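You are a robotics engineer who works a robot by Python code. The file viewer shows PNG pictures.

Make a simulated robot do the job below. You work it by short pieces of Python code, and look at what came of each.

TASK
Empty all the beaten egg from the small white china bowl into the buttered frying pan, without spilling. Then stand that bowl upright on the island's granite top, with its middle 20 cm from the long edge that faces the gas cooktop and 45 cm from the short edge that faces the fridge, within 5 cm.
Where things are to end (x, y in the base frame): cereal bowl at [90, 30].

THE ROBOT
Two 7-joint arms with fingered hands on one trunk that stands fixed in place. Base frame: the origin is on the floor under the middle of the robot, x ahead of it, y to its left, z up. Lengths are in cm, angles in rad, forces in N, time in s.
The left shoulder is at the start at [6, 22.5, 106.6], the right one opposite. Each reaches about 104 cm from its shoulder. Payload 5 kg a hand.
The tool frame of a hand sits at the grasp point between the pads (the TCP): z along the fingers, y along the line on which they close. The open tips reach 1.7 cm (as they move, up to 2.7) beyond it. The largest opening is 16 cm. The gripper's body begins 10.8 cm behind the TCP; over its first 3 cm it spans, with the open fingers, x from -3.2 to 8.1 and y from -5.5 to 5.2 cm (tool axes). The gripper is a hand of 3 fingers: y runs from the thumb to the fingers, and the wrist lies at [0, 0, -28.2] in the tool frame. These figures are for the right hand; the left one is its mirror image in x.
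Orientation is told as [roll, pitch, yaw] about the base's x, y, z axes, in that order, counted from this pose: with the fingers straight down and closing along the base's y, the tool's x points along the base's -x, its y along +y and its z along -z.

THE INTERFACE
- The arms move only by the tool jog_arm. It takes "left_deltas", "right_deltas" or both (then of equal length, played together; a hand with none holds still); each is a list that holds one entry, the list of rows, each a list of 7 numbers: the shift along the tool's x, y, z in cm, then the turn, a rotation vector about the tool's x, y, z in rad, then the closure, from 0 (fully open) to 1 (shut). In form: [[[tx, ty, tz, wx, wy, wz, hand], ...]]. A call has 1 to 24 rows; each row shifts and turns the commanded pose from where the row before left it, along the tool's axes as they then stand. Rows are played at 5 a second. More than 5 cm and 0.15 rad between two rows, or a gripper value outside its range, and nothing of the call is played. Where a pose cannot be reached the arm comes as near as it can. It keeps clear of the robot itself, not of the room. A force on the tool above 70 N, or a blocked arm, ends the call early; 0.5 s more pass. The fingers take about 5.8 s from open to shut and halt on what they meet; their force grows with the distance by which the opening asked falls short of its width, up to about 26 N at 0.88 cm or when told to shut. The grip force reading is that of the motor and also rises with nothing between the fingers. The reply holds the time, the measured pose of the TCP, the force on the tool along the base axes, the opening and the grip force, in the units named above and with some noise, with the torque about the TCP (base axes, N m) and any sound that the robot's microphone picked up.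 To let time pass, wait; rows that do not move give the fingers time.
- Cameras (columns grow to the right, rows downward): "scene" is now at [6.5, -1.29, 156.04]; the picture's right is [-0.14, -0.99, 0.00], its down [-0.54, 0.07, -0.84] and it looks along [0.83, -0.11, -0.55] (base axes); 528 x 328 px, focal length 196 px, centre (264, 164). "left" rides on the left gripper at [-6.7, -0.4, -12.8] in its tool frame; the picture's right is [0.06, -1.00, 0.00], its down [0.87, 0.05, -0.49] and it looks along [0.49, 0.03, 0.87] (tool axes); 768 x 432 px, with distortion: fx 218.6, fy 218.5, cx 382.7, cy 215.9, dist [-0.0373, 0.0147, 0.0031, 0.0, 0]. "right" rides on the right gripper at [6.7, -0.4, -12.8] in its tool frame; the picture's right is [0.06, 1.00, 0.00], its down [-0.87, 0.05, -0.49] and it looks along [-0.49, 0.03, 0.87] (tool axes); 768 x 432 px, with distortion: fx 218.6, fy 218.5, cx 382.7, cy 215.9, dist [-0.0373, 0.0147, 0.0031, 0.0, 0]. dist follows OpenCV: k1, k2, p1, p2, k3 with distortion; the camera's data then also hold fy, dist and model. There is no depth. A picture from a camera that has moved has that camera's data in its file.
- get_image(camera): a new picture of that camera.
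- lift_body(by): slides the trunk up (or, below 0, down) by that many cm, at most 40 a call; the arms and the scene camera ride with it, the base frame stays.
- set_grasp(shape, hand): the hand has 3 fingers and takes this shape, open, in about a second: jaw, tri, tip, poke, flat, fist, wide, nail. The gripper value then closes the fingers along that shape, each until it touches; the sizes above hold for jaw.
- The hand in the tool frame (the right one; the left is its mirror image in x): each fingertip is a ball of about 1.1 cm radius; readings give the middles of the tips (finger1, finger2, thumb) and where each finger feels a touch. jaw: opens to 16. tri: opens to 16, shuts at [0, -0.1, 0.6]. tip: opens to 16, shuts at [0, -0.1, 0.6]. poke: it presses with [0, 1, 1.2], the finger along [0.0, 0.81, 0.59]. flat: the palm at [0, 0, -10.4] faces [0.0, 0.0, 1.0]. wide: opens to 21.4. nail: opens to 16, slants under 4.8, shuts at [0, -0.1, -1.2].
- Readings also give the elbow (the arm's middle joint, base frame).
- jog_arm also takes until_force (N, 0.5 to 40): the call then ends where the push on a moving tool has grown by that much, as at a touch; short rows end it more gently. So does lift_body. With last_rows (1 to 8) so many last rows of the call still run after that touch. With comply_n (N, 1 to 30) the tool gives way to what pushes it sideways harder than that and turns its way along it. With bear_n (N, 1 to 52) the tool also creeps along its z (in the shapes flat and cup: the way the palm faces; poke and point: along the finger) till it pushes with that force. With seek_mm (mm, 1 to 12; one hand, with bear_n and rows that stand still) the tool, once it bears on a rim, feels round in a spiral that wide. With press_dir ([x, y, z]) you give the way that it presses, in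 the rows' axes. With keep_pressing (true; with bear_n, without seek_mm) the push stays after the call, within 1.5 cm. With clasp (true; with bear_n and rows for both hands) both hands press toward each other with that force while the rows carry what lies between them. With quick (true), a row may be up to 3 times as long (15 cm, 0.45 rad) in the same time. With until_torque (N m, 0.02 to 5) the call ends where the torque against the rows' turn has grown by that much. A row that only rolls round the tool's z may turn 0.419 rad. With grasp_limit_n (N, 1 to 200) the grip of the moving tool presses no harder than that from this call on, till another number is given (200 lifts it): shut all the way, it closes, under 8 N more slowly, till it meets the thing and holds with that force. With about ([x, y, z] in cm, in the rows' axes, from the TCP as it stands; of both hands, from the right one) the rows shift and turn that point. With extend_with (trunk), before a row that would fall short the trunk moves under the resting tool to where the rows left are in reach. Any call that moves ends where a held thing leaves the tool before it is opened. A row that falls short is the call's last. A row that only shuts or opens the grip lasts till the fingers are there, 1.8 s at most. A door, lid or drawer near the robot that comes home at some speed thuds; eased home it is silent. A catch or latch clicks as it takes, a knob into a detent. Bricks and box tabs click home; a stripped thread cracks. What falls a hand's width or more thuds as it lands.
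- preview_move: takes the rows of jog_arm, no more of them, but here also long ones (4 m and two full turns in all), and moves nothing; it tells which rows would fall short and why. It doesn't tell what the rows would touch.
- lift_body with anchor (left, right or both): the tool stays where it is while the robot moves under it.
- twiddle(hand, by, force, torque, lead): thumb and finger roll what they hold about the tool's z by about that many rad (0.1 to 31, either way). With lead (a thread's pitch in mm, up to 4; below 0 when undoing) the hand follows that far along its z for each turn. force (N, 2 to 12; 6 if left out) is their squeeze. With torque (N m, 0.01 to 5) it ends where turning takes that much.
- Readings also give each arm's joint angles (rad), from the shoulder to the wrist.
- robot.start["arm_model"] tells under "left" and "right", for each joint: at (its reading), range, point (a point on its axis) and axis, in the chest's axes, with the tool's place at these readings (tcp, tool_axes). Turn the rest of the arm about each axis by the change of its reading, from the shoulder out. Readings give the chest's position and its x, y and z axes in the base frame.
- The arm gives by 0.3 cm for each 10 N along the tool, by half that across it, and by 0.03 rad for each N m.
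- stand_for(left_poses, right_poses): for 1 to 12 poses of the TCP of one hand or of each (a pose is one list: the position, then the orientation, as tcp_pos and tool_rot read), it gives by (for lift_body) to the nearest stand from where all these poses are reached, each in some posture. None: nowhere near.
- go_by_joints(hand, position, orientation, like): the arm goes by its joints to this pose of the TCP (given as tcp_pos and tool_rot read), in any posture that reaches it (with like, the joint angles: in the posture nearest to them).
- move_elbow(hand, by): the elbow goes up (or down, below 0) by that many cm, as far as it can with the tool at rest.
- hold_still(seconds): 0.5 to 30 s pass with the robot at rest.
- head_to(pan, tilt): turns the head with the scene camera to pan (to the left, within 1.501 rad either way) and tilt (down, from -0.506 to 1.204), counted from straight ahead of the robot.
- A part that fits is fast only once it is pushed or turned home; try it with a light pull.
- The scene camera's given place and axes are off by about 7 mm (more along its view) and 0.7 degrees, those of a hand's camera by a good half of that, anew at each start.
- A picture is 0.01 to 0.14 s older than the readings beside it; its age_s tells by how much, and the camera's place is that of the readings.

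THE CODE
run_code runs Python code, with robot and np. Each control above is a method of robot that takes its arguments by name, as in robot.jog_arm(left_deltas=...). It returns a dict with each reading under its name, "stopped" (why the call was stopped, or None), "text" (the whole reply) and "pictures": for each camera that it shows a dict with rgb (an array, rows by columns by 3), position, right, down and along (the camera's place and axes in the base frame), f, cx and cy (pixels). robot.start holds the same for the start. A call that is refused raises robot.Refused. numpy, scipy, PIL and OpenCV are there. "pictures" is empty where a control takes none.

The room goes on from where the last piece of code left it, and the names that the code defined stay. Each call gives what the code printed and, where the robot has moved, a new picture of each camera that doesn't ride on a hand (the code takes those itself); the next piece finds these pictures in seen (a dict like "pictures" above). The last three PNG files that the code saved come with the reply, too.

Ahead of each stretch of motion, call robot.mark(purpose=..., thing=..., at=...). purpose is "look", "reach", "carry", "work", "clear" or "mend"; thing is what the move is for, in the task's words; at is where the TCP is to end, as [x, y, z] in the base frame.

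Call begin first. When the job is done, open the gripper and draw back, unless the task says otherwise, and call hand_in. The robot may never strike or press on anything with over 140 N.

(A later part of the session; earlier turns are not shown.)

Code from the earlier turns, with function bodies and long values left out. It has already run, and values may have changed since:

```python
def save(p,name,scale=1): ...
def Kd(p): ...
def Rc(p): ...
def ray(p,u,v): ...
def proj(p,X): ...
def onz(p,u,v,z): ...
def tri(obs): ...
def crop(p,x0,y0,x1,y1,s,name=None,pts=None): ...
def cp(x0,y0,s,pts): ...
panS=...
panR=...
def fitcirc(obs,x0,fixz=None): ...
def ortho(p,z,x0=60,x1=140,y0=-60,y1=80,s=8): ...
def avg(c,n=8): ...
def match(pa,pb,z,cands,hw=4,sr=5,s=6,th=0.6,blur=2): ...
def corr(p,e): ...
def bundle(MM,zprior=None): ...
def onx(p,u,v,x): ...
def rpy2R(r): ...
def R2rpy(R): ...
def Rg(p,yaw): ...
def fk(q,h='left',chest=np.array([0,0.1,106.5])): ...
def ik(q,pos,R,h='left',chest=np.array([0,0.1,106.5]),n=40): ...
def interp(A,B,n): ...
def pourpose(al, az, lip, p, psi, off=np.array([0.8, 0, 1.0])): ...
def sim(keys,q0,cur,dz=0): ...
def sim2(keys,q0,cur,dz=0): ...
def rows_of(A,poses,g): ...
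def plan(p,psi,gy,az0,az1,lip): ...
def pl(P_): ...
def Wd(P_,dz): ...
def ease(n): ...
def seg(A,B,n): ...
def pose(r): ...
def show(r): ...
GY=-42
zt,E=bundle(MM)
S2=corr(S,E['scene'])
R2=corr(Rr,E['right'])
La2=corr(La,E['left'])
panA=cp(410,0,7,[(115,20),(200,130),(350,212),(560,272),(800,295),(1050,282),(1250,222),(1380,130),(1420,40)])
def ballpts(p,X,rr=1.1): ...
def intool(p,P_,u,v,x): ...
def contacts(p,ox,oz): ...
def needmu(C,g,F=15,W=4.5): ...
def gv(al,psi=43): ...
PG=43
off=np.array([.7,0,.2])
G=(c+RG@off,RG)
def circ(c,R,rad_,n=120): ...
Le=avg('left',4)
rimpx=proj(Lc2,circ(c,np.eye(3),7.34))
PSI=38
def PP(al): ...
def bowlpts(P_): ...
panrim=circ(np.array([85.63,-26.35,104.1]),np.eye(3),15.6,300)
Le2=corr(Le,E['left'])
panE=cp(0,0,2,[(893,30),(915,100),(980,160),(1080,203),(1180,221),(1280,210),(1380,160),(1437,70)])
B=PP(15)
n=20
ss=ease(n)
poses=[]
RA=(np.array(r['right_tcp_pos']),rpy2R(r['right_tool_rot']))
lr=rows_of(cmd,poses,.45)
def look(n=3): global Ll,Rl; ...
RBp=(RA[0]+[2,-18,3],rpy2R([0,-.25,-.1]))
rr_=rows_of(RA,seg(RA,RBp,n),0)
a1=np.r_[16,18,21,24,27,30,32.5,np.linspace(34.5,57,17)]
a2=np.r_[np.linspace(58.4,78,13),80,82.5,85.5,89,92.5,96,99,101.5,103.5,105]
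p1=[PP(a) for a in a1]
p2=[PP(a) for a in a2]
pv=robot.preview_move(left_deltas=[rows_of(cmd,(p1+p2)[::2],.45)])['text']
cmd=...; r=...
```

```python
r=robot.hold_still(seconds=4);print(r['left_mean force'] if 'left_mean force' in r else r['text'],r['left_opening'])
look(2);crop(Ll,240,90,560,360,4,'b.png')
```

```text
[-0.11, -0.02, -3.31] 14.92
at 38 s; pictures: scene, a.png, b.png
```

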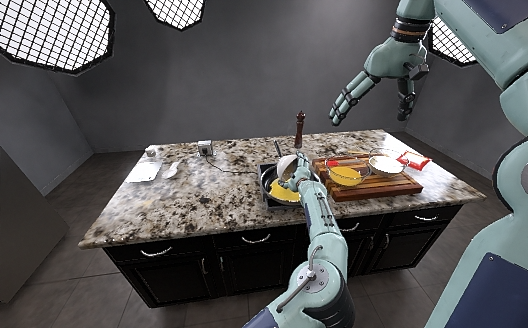

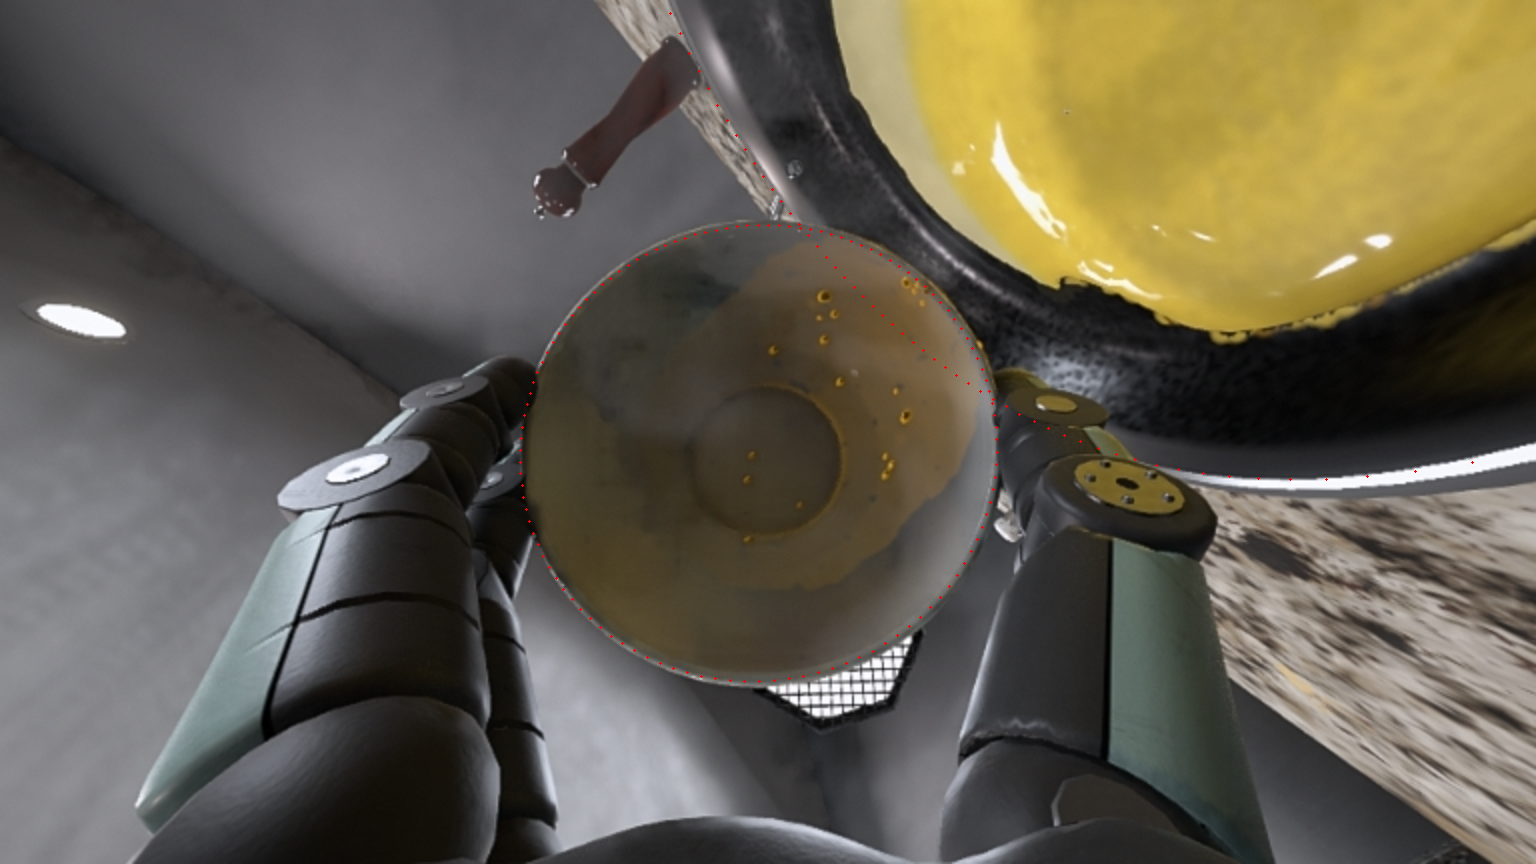

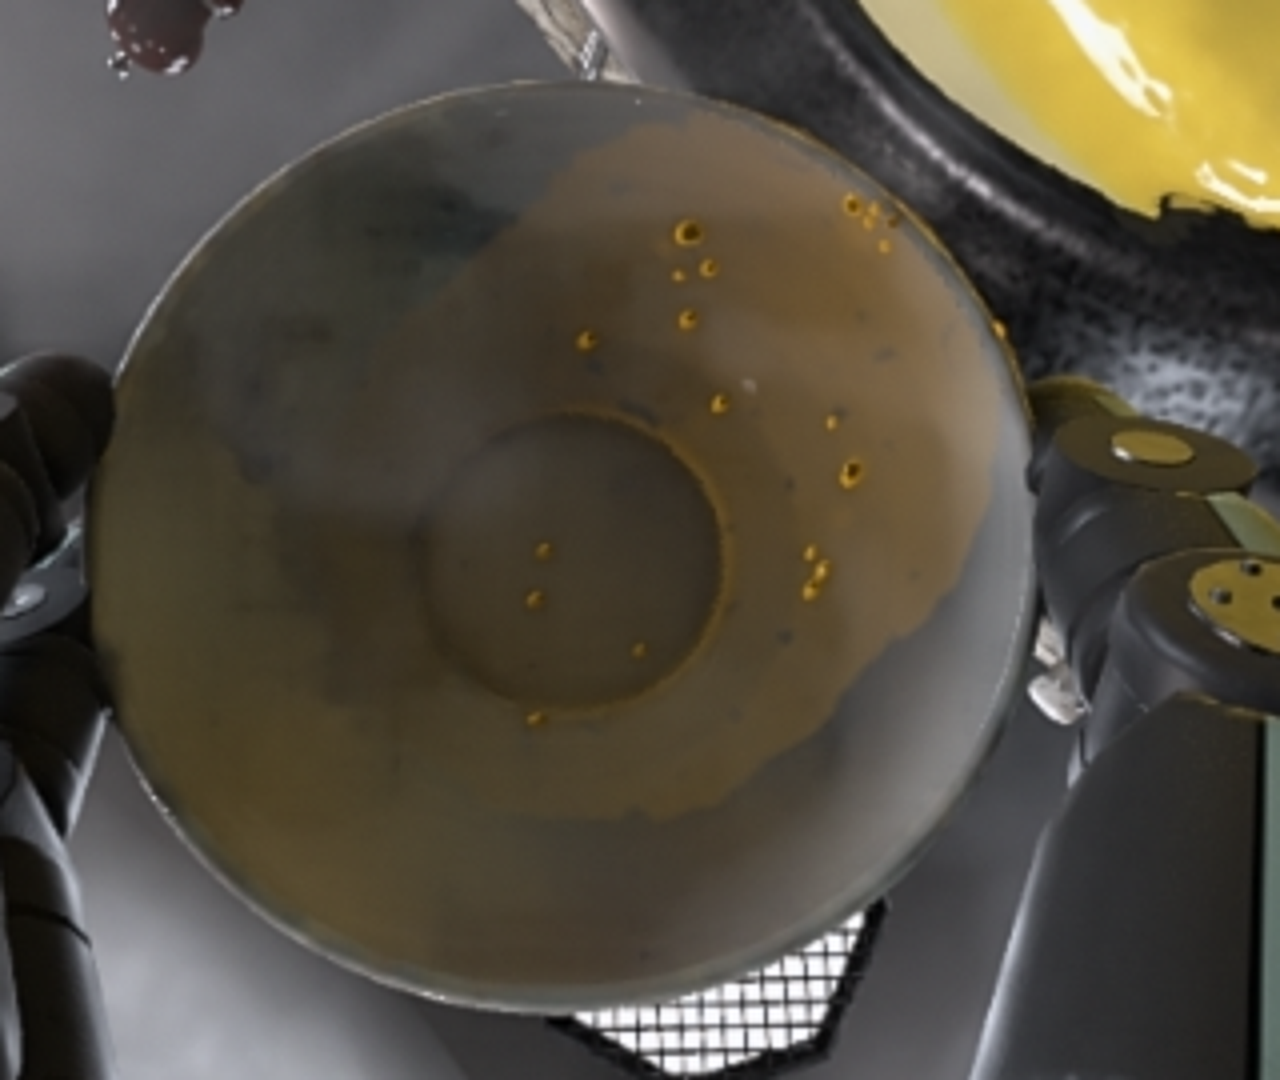

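```python
def PB(al):
    p_,R_=PP(al);k=max(0,(15-al)/15);return (p_+np.array([0,1.0*k,2.2*k]),R_)
pa=[PB(105*(1-s)) for s in ease(22)]
RP=Rg(PG,-28);cT=np.array([90.1,29.7,98.15]);T=(cT+RP@off,RP);Tab=(T[0]+[0,0,1.2],RP)
A=pa[-1];pb=[]
n=24
for t in np.arange(1,n+1)/n:
    sm=lambda x:(lambda y:y*y*(3-2*y))(np.clip(x,0,1))
    s=sm(t/.88);sz=sm((t-.3)/.7)
    p_=A[0]+(Tab[0]-A[0])*[s,s,sz]
    pb.append((p_,Rg(PG,-50+22*s)))
ra=rows_of(cmd,pa,.45);rb=rows_of(A,pb,.45)
print(np.linalg.norm(np.array(ra+rb)[:,3:6],axis=1).max(),min(np.linalg.norm(bowlpts(P_)[:,None]-panrim,axis=2).min() for P_ in pa+pb))
pv=robot.preview_move(left_deltas=[rows_of(cmd,(pa+pb)[1::2],.45)])['text'];print(pv)
if 'every row is in reach' in pv:
    robot.mark(purpose='carry',thing='small white china bowl',at=[float(v) for v in T[0]])
    r=robot.jog_arm(left_deltas=[ra]);cmd=A
    if r['stopped'] is None and np.linalg.norm(pose(r)[0]-cmd[0])<1:
        mid=robot.get_image(camera='left')['pictures']['left'];save(mid,'c.png',2)
        r=robot.jog_arm(left_deltas=[rb]);cmd=pb[-1]
    show(r);print(cmd[0],R2rpy(cmd[1]));look(2)
```

```text
0.14528883232197762 3.8921159628507884
every row is in reach
left fingertips at the last pose, as now bent (base frame): [[95.1, 36.2, 99.3], [93.3, 37.2, 97.1], [86.4, 22.3, 98.2]]
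time_s: 47.7
left_tcp_pos: [89.75, 29.7, 98.7]
left_tool_rot: [-0.002, -0.824, -0.488]
left_contact_force: [0.0, -0.1, -4.0]
left_wrist_torque: [-0.01, 0.0, -0.01]
left_opening: 14.93
left_gripper_force: 26.0
left_shape: wide
left_fingertips: [[-1.52, 8.33, 0.77], [1.46, 8.14, 0.82], [0.0, -8.21, 0.71]]
left_touch: [[-1.16, 7.58, 0.36], [1.45, 7.58, 0.8], [0.06, -7.32, -1.1]]
left_joint angles: [0.232, 0.977, -0.035, 1.147, 0.576, 0.501, 0.024]
left_elbow: [40.58, 36.88, 135.24]
left joints allow a turn about the tool's z of: [4.014, -3.316]
trunk travel left (down, up): [-58.7, 0.3]
chest position: [0.13, -0.01, 119.93]
chest axes: [[1.0, 0.0, -0.0003], [0.0, 1.0, -0.0001], [0.0003, 0.0001, 1.0]]
head pan, tilt: [-0.136, 0.581] 
stopped: None
[89.80763123 29.85545523 98.70165274] [ 0.         -0.82030475 -0.48869219]
at 48 s; pictures: scene, c.png, a.png, b.png
```

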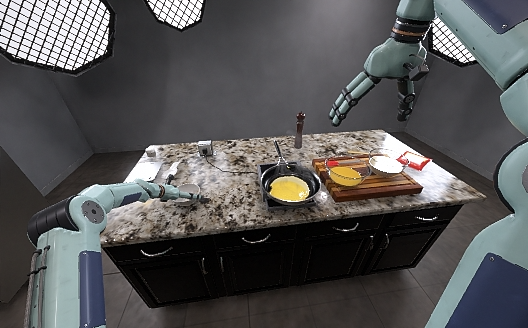

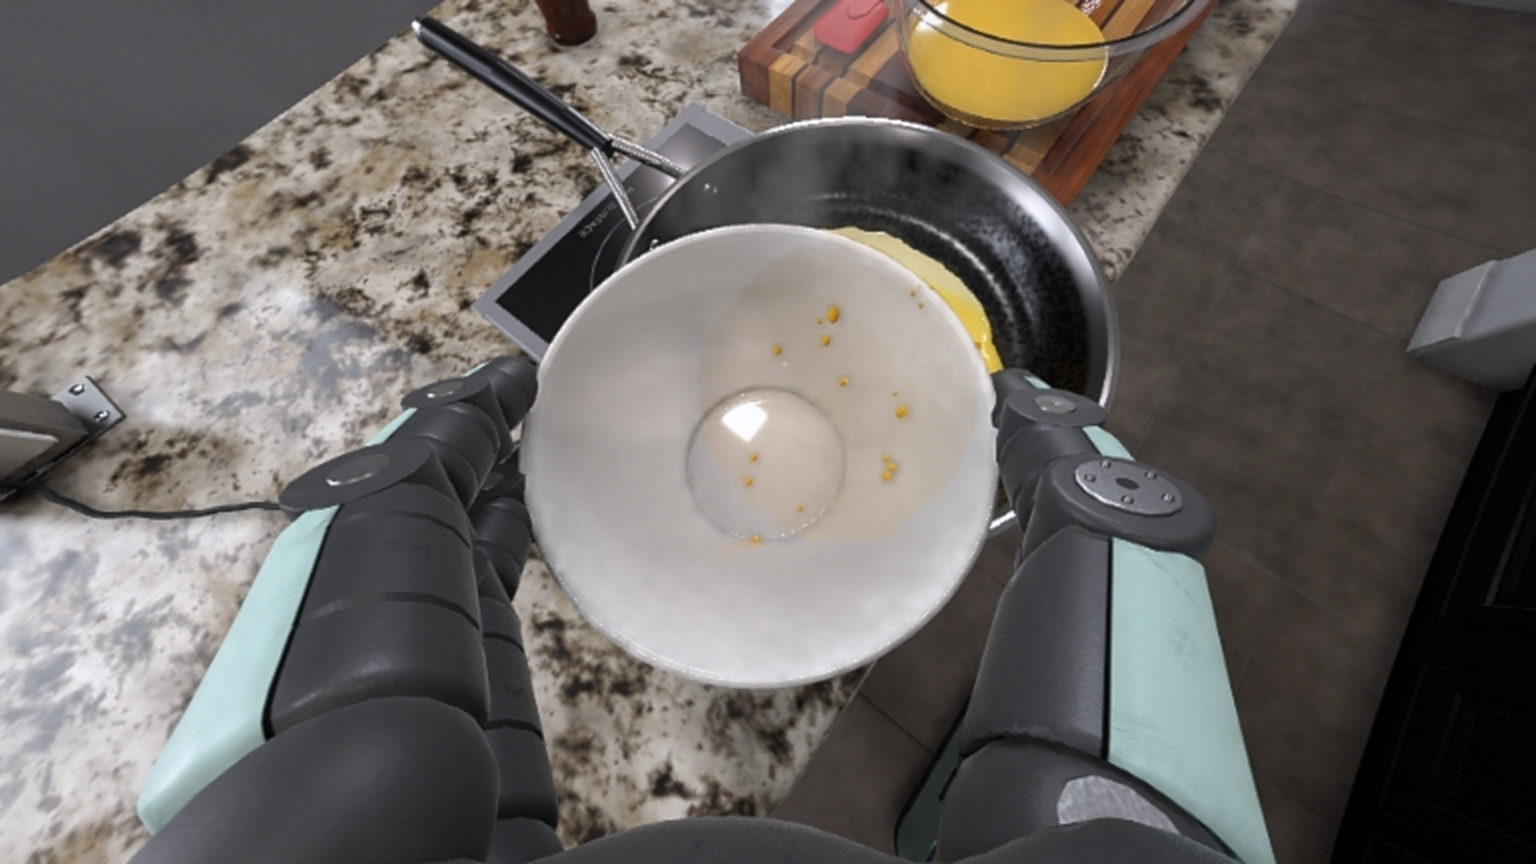

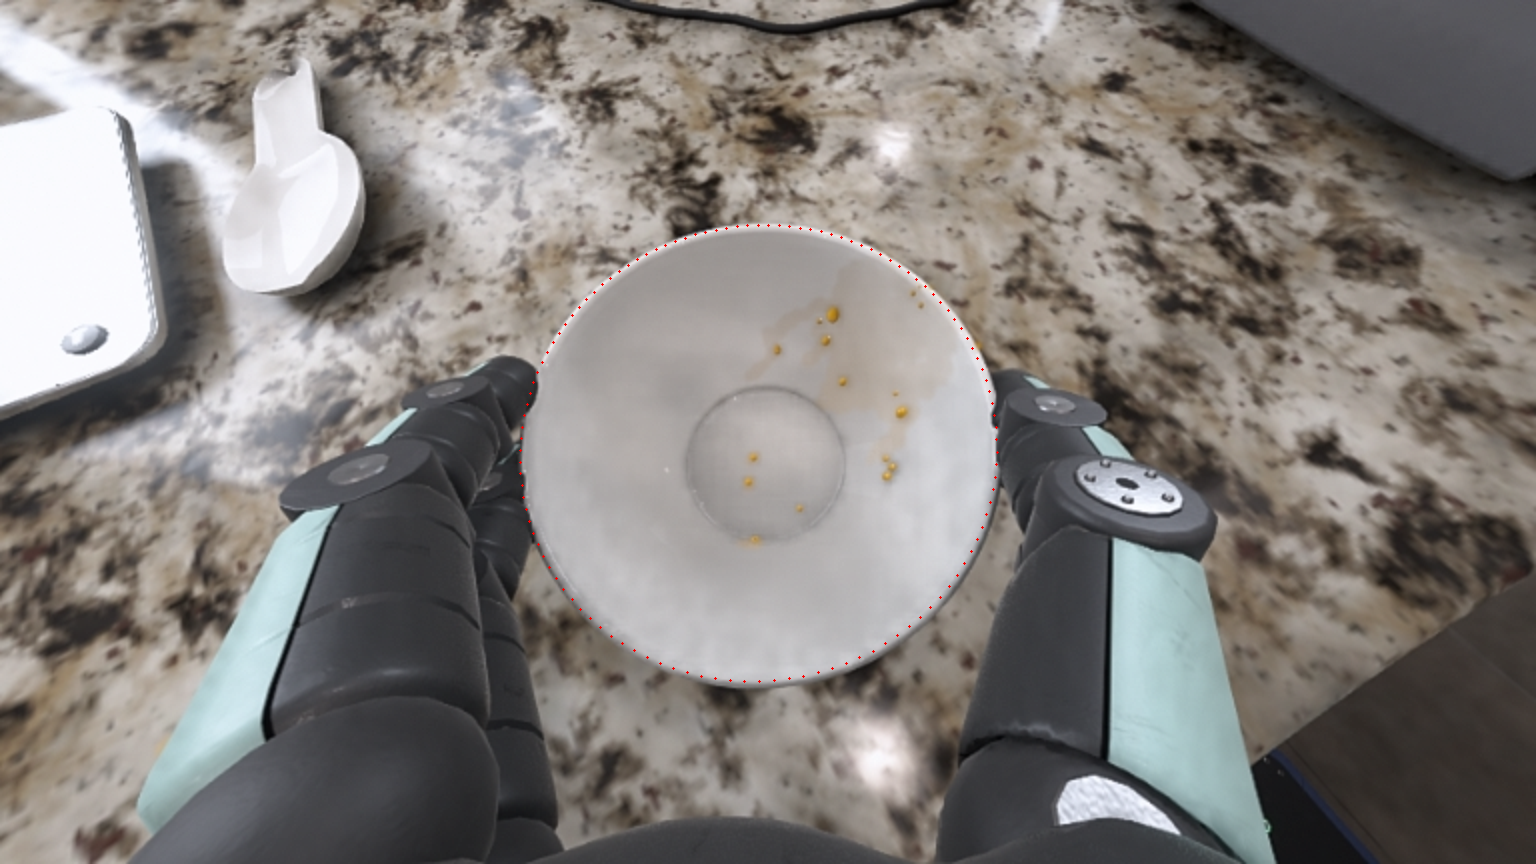

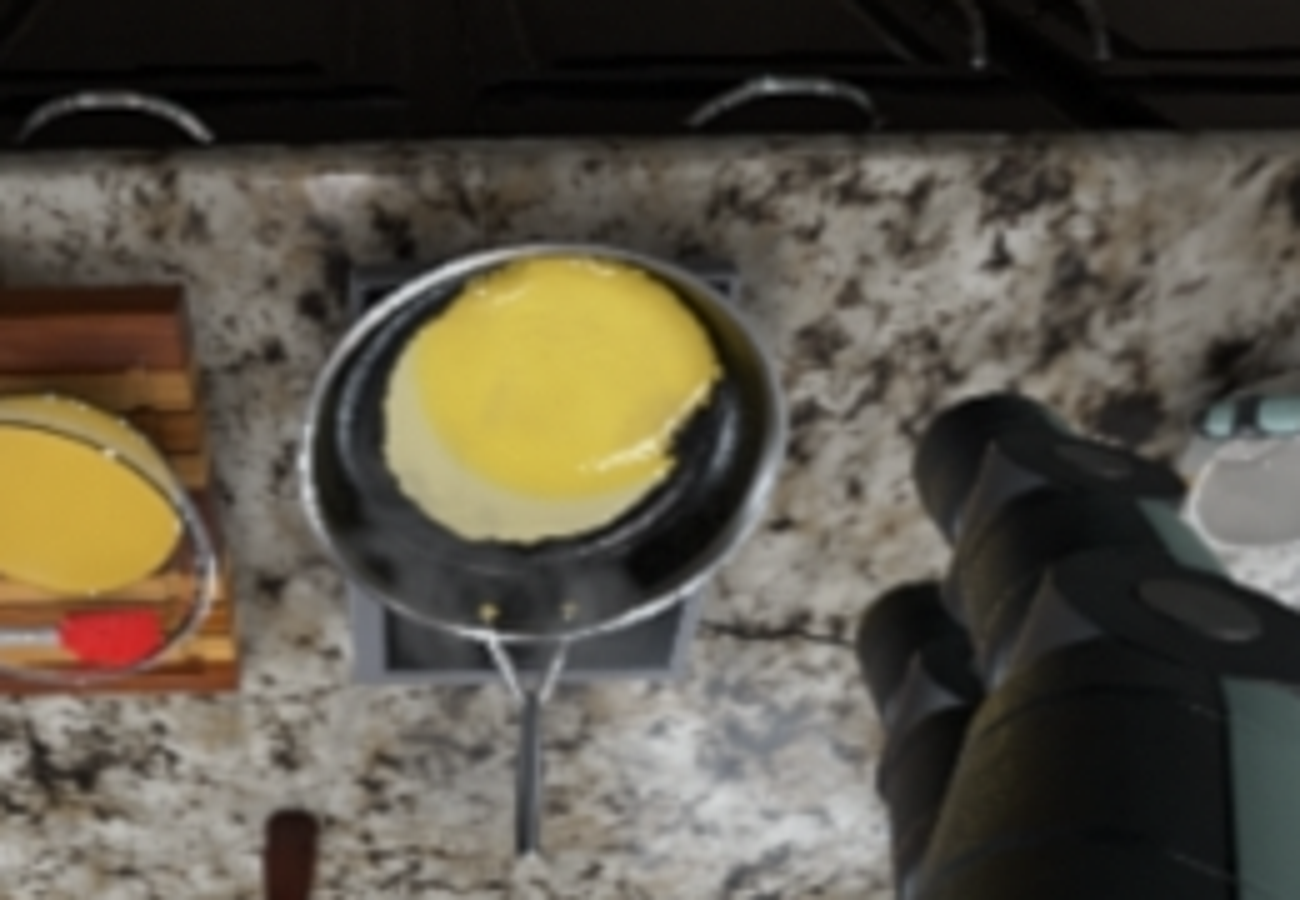

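```python
ps=[(cmd[0]-[0,0,d],cmd[1]) for d in [.3,.6,.85,1.0,1.15,1.3,1.42,1.54]]
r=robot.jog_arm(left_deltas=[rows_of(cmd,ps,.45)],until_force=3.5);show(r)
```

```text
time_s: 49.8
left_tcp_pos: [89.77, 29.68, 97.62]
left_tool_rot: [0.0, -0.821, -0.49]
left_contact_force: [-0.1, -0.6, -2.0]
left_wrist_torque: [0.03, -0.03, 0.0]
left_opening: 14.91
left_gripper_force: 26.3
left_shape: wide
left_fingertips: [[-1.52, 8.33, 0.77], [1.46, 8.14, 0.82], [0.0, -8.21, 0.71]]
left_touch: [[-1.27, 7.64, 0.39], [1.49, 7.52, 0.71], [0.03, -7.31, -1.1]]
left_joint angles: [0.241, 0.997, -0.024, 1.141, 0.581, 0.487, 0.014]
left_elbow: [40.82, 37.06, 134.4]
left joints allow a turn about the tool's z of: [4.014, -3.316]
trunk travel left (down, up): [-58.7, 0.3]
chest position: [0.12, -0.02, 119.93]
chest axes: [[1.0, 0.0, -0.0002], [0.0, 1.0, 0.0], [0.0002, 0.0, 1.0]]
head pan, tilt: [-0.136, 0.581]
stopped in row 8 (left hand): the force on the tool changed by as much as was asked; the commanded pose now lies on the row's line, as far along as the tool got 
stopped: stopped in row 8 (left hand): the force on the tool changed by as much as was asked; the commanded pose now lies on the row's line, as far along as the tool got
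at 50 s; pictures: scene
```

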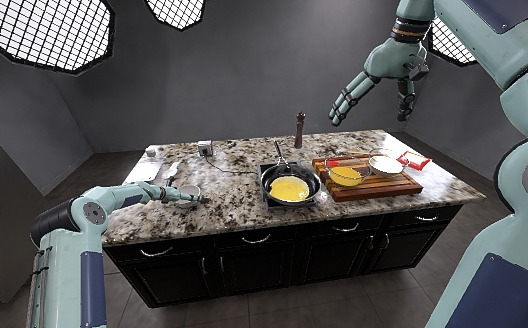

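```python
cur=pose(r);Bk=(cur[0]-cur[1][:,2]*20+[0,0,4],cur[1])
robot.mark(purpose='clear',thing='small white china bowl',at=[float(v) for v in Bk[0]])
r=robot.jog_arm(left_deltas=[[[0,0,0,0,0,0,g] for g in [.3,.24,.17,.1]]]);print(r['left_opening'],r['stopped'],r.get('left_touch'))
if r['left_opening']>18:
    r=robot.jog_arm(left_deltas=[rows_of(cur,seg(cur,Bk,11),.1)]);show(r)
Lf=avg('left',4);Sf=avg('scene',4)
Lf2=corr(Lf,E['left']);Sf2=corr(Sf,E['scene'])
tg=circ(np.array([90,30,98.15]),np.eye(3),7.34,60)
crop(Lf,0,0,768,432,2,'a.png',proj(Lf2,tg));crop(Sf,60,100,480,270,4,'b.png',proj(Sf2,tg[::3]))
```

```text
19.18 None None
time_s: 55.3
left_tcp_pos: [76.84, 36.61, 115.08]
left_tool_rot: [-0.002, -0.824, -0.487]
left_contact_force: [-0.5, -0.1, 0.3]
left_wrist_torque: [0.03, -0.02, -0.01]
left_opening: 19.19
left_gripper_force: 0.0
left_shape: wide
left_fingertips: [[-1.55, 10.69, -0.41], [1.44, 10.69, -0.44], [0.05, -10.78, -0.55]]
left_joint angles: [0.279, 0.48, -0.056, 1.548, 0.489, 0.637, 0.0]
left_elbow: [26.98, 40.02, 149.63]
left joints allow a turn about the tool's z of: [4.014, -3.491]
trunk travel left (down, up): [-58.7, 0.3]
chest position: [0.12, -0.02, 119.93]
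chest axes: [[1.0, 0.0, -0.0001], [0.0, 1.0, 0.0], [0.0001, 0.0, 1.0]]
head pan, tilt: [-0.136, 0.581] 
stopped: None
at 55 s; pictures: scene, a.png, b.png
```

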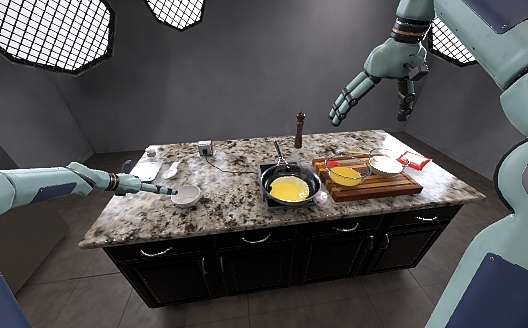

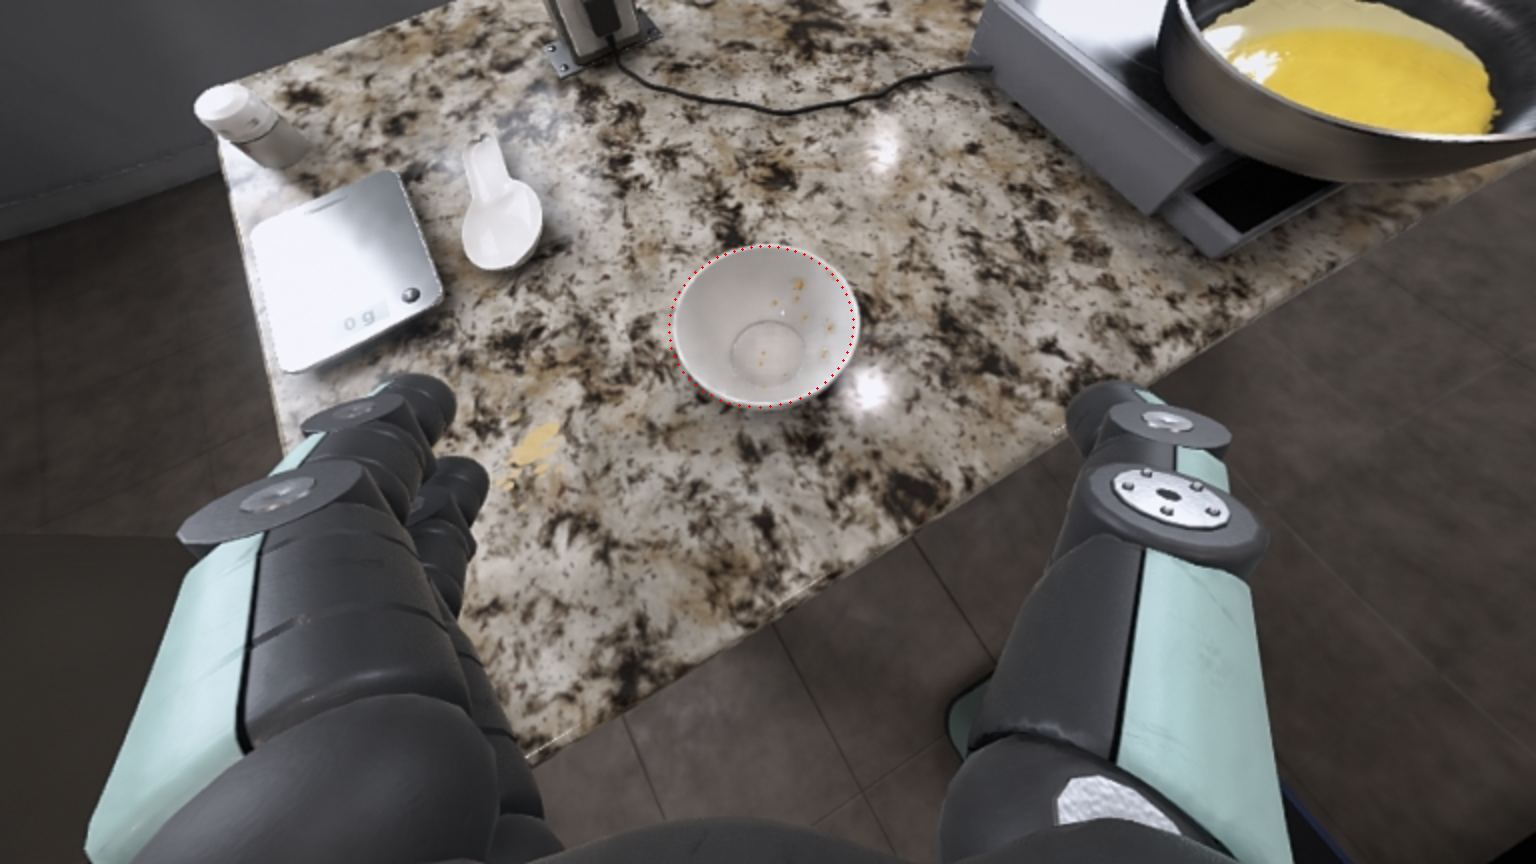

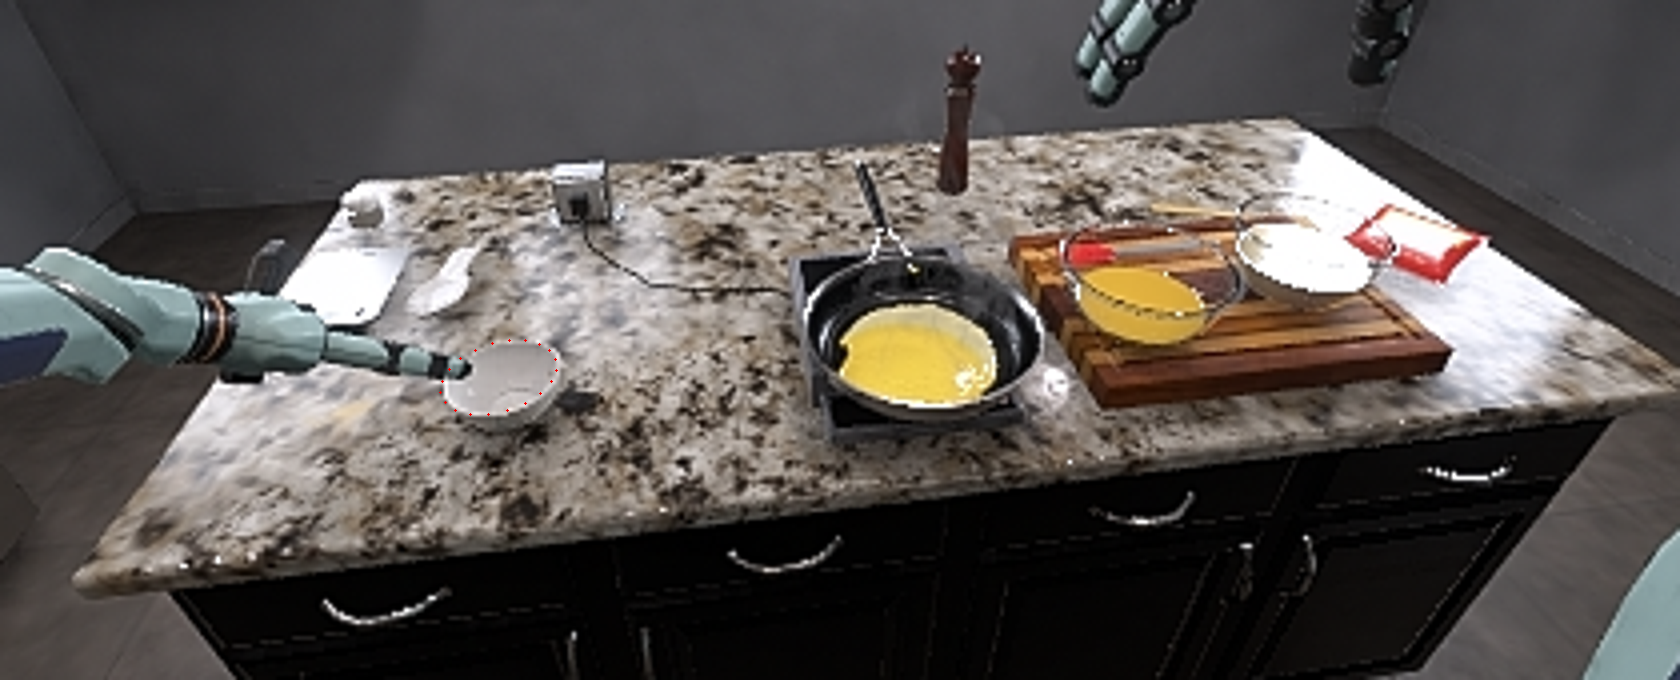

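Request:
hand_in()

```text
Handed in.
```

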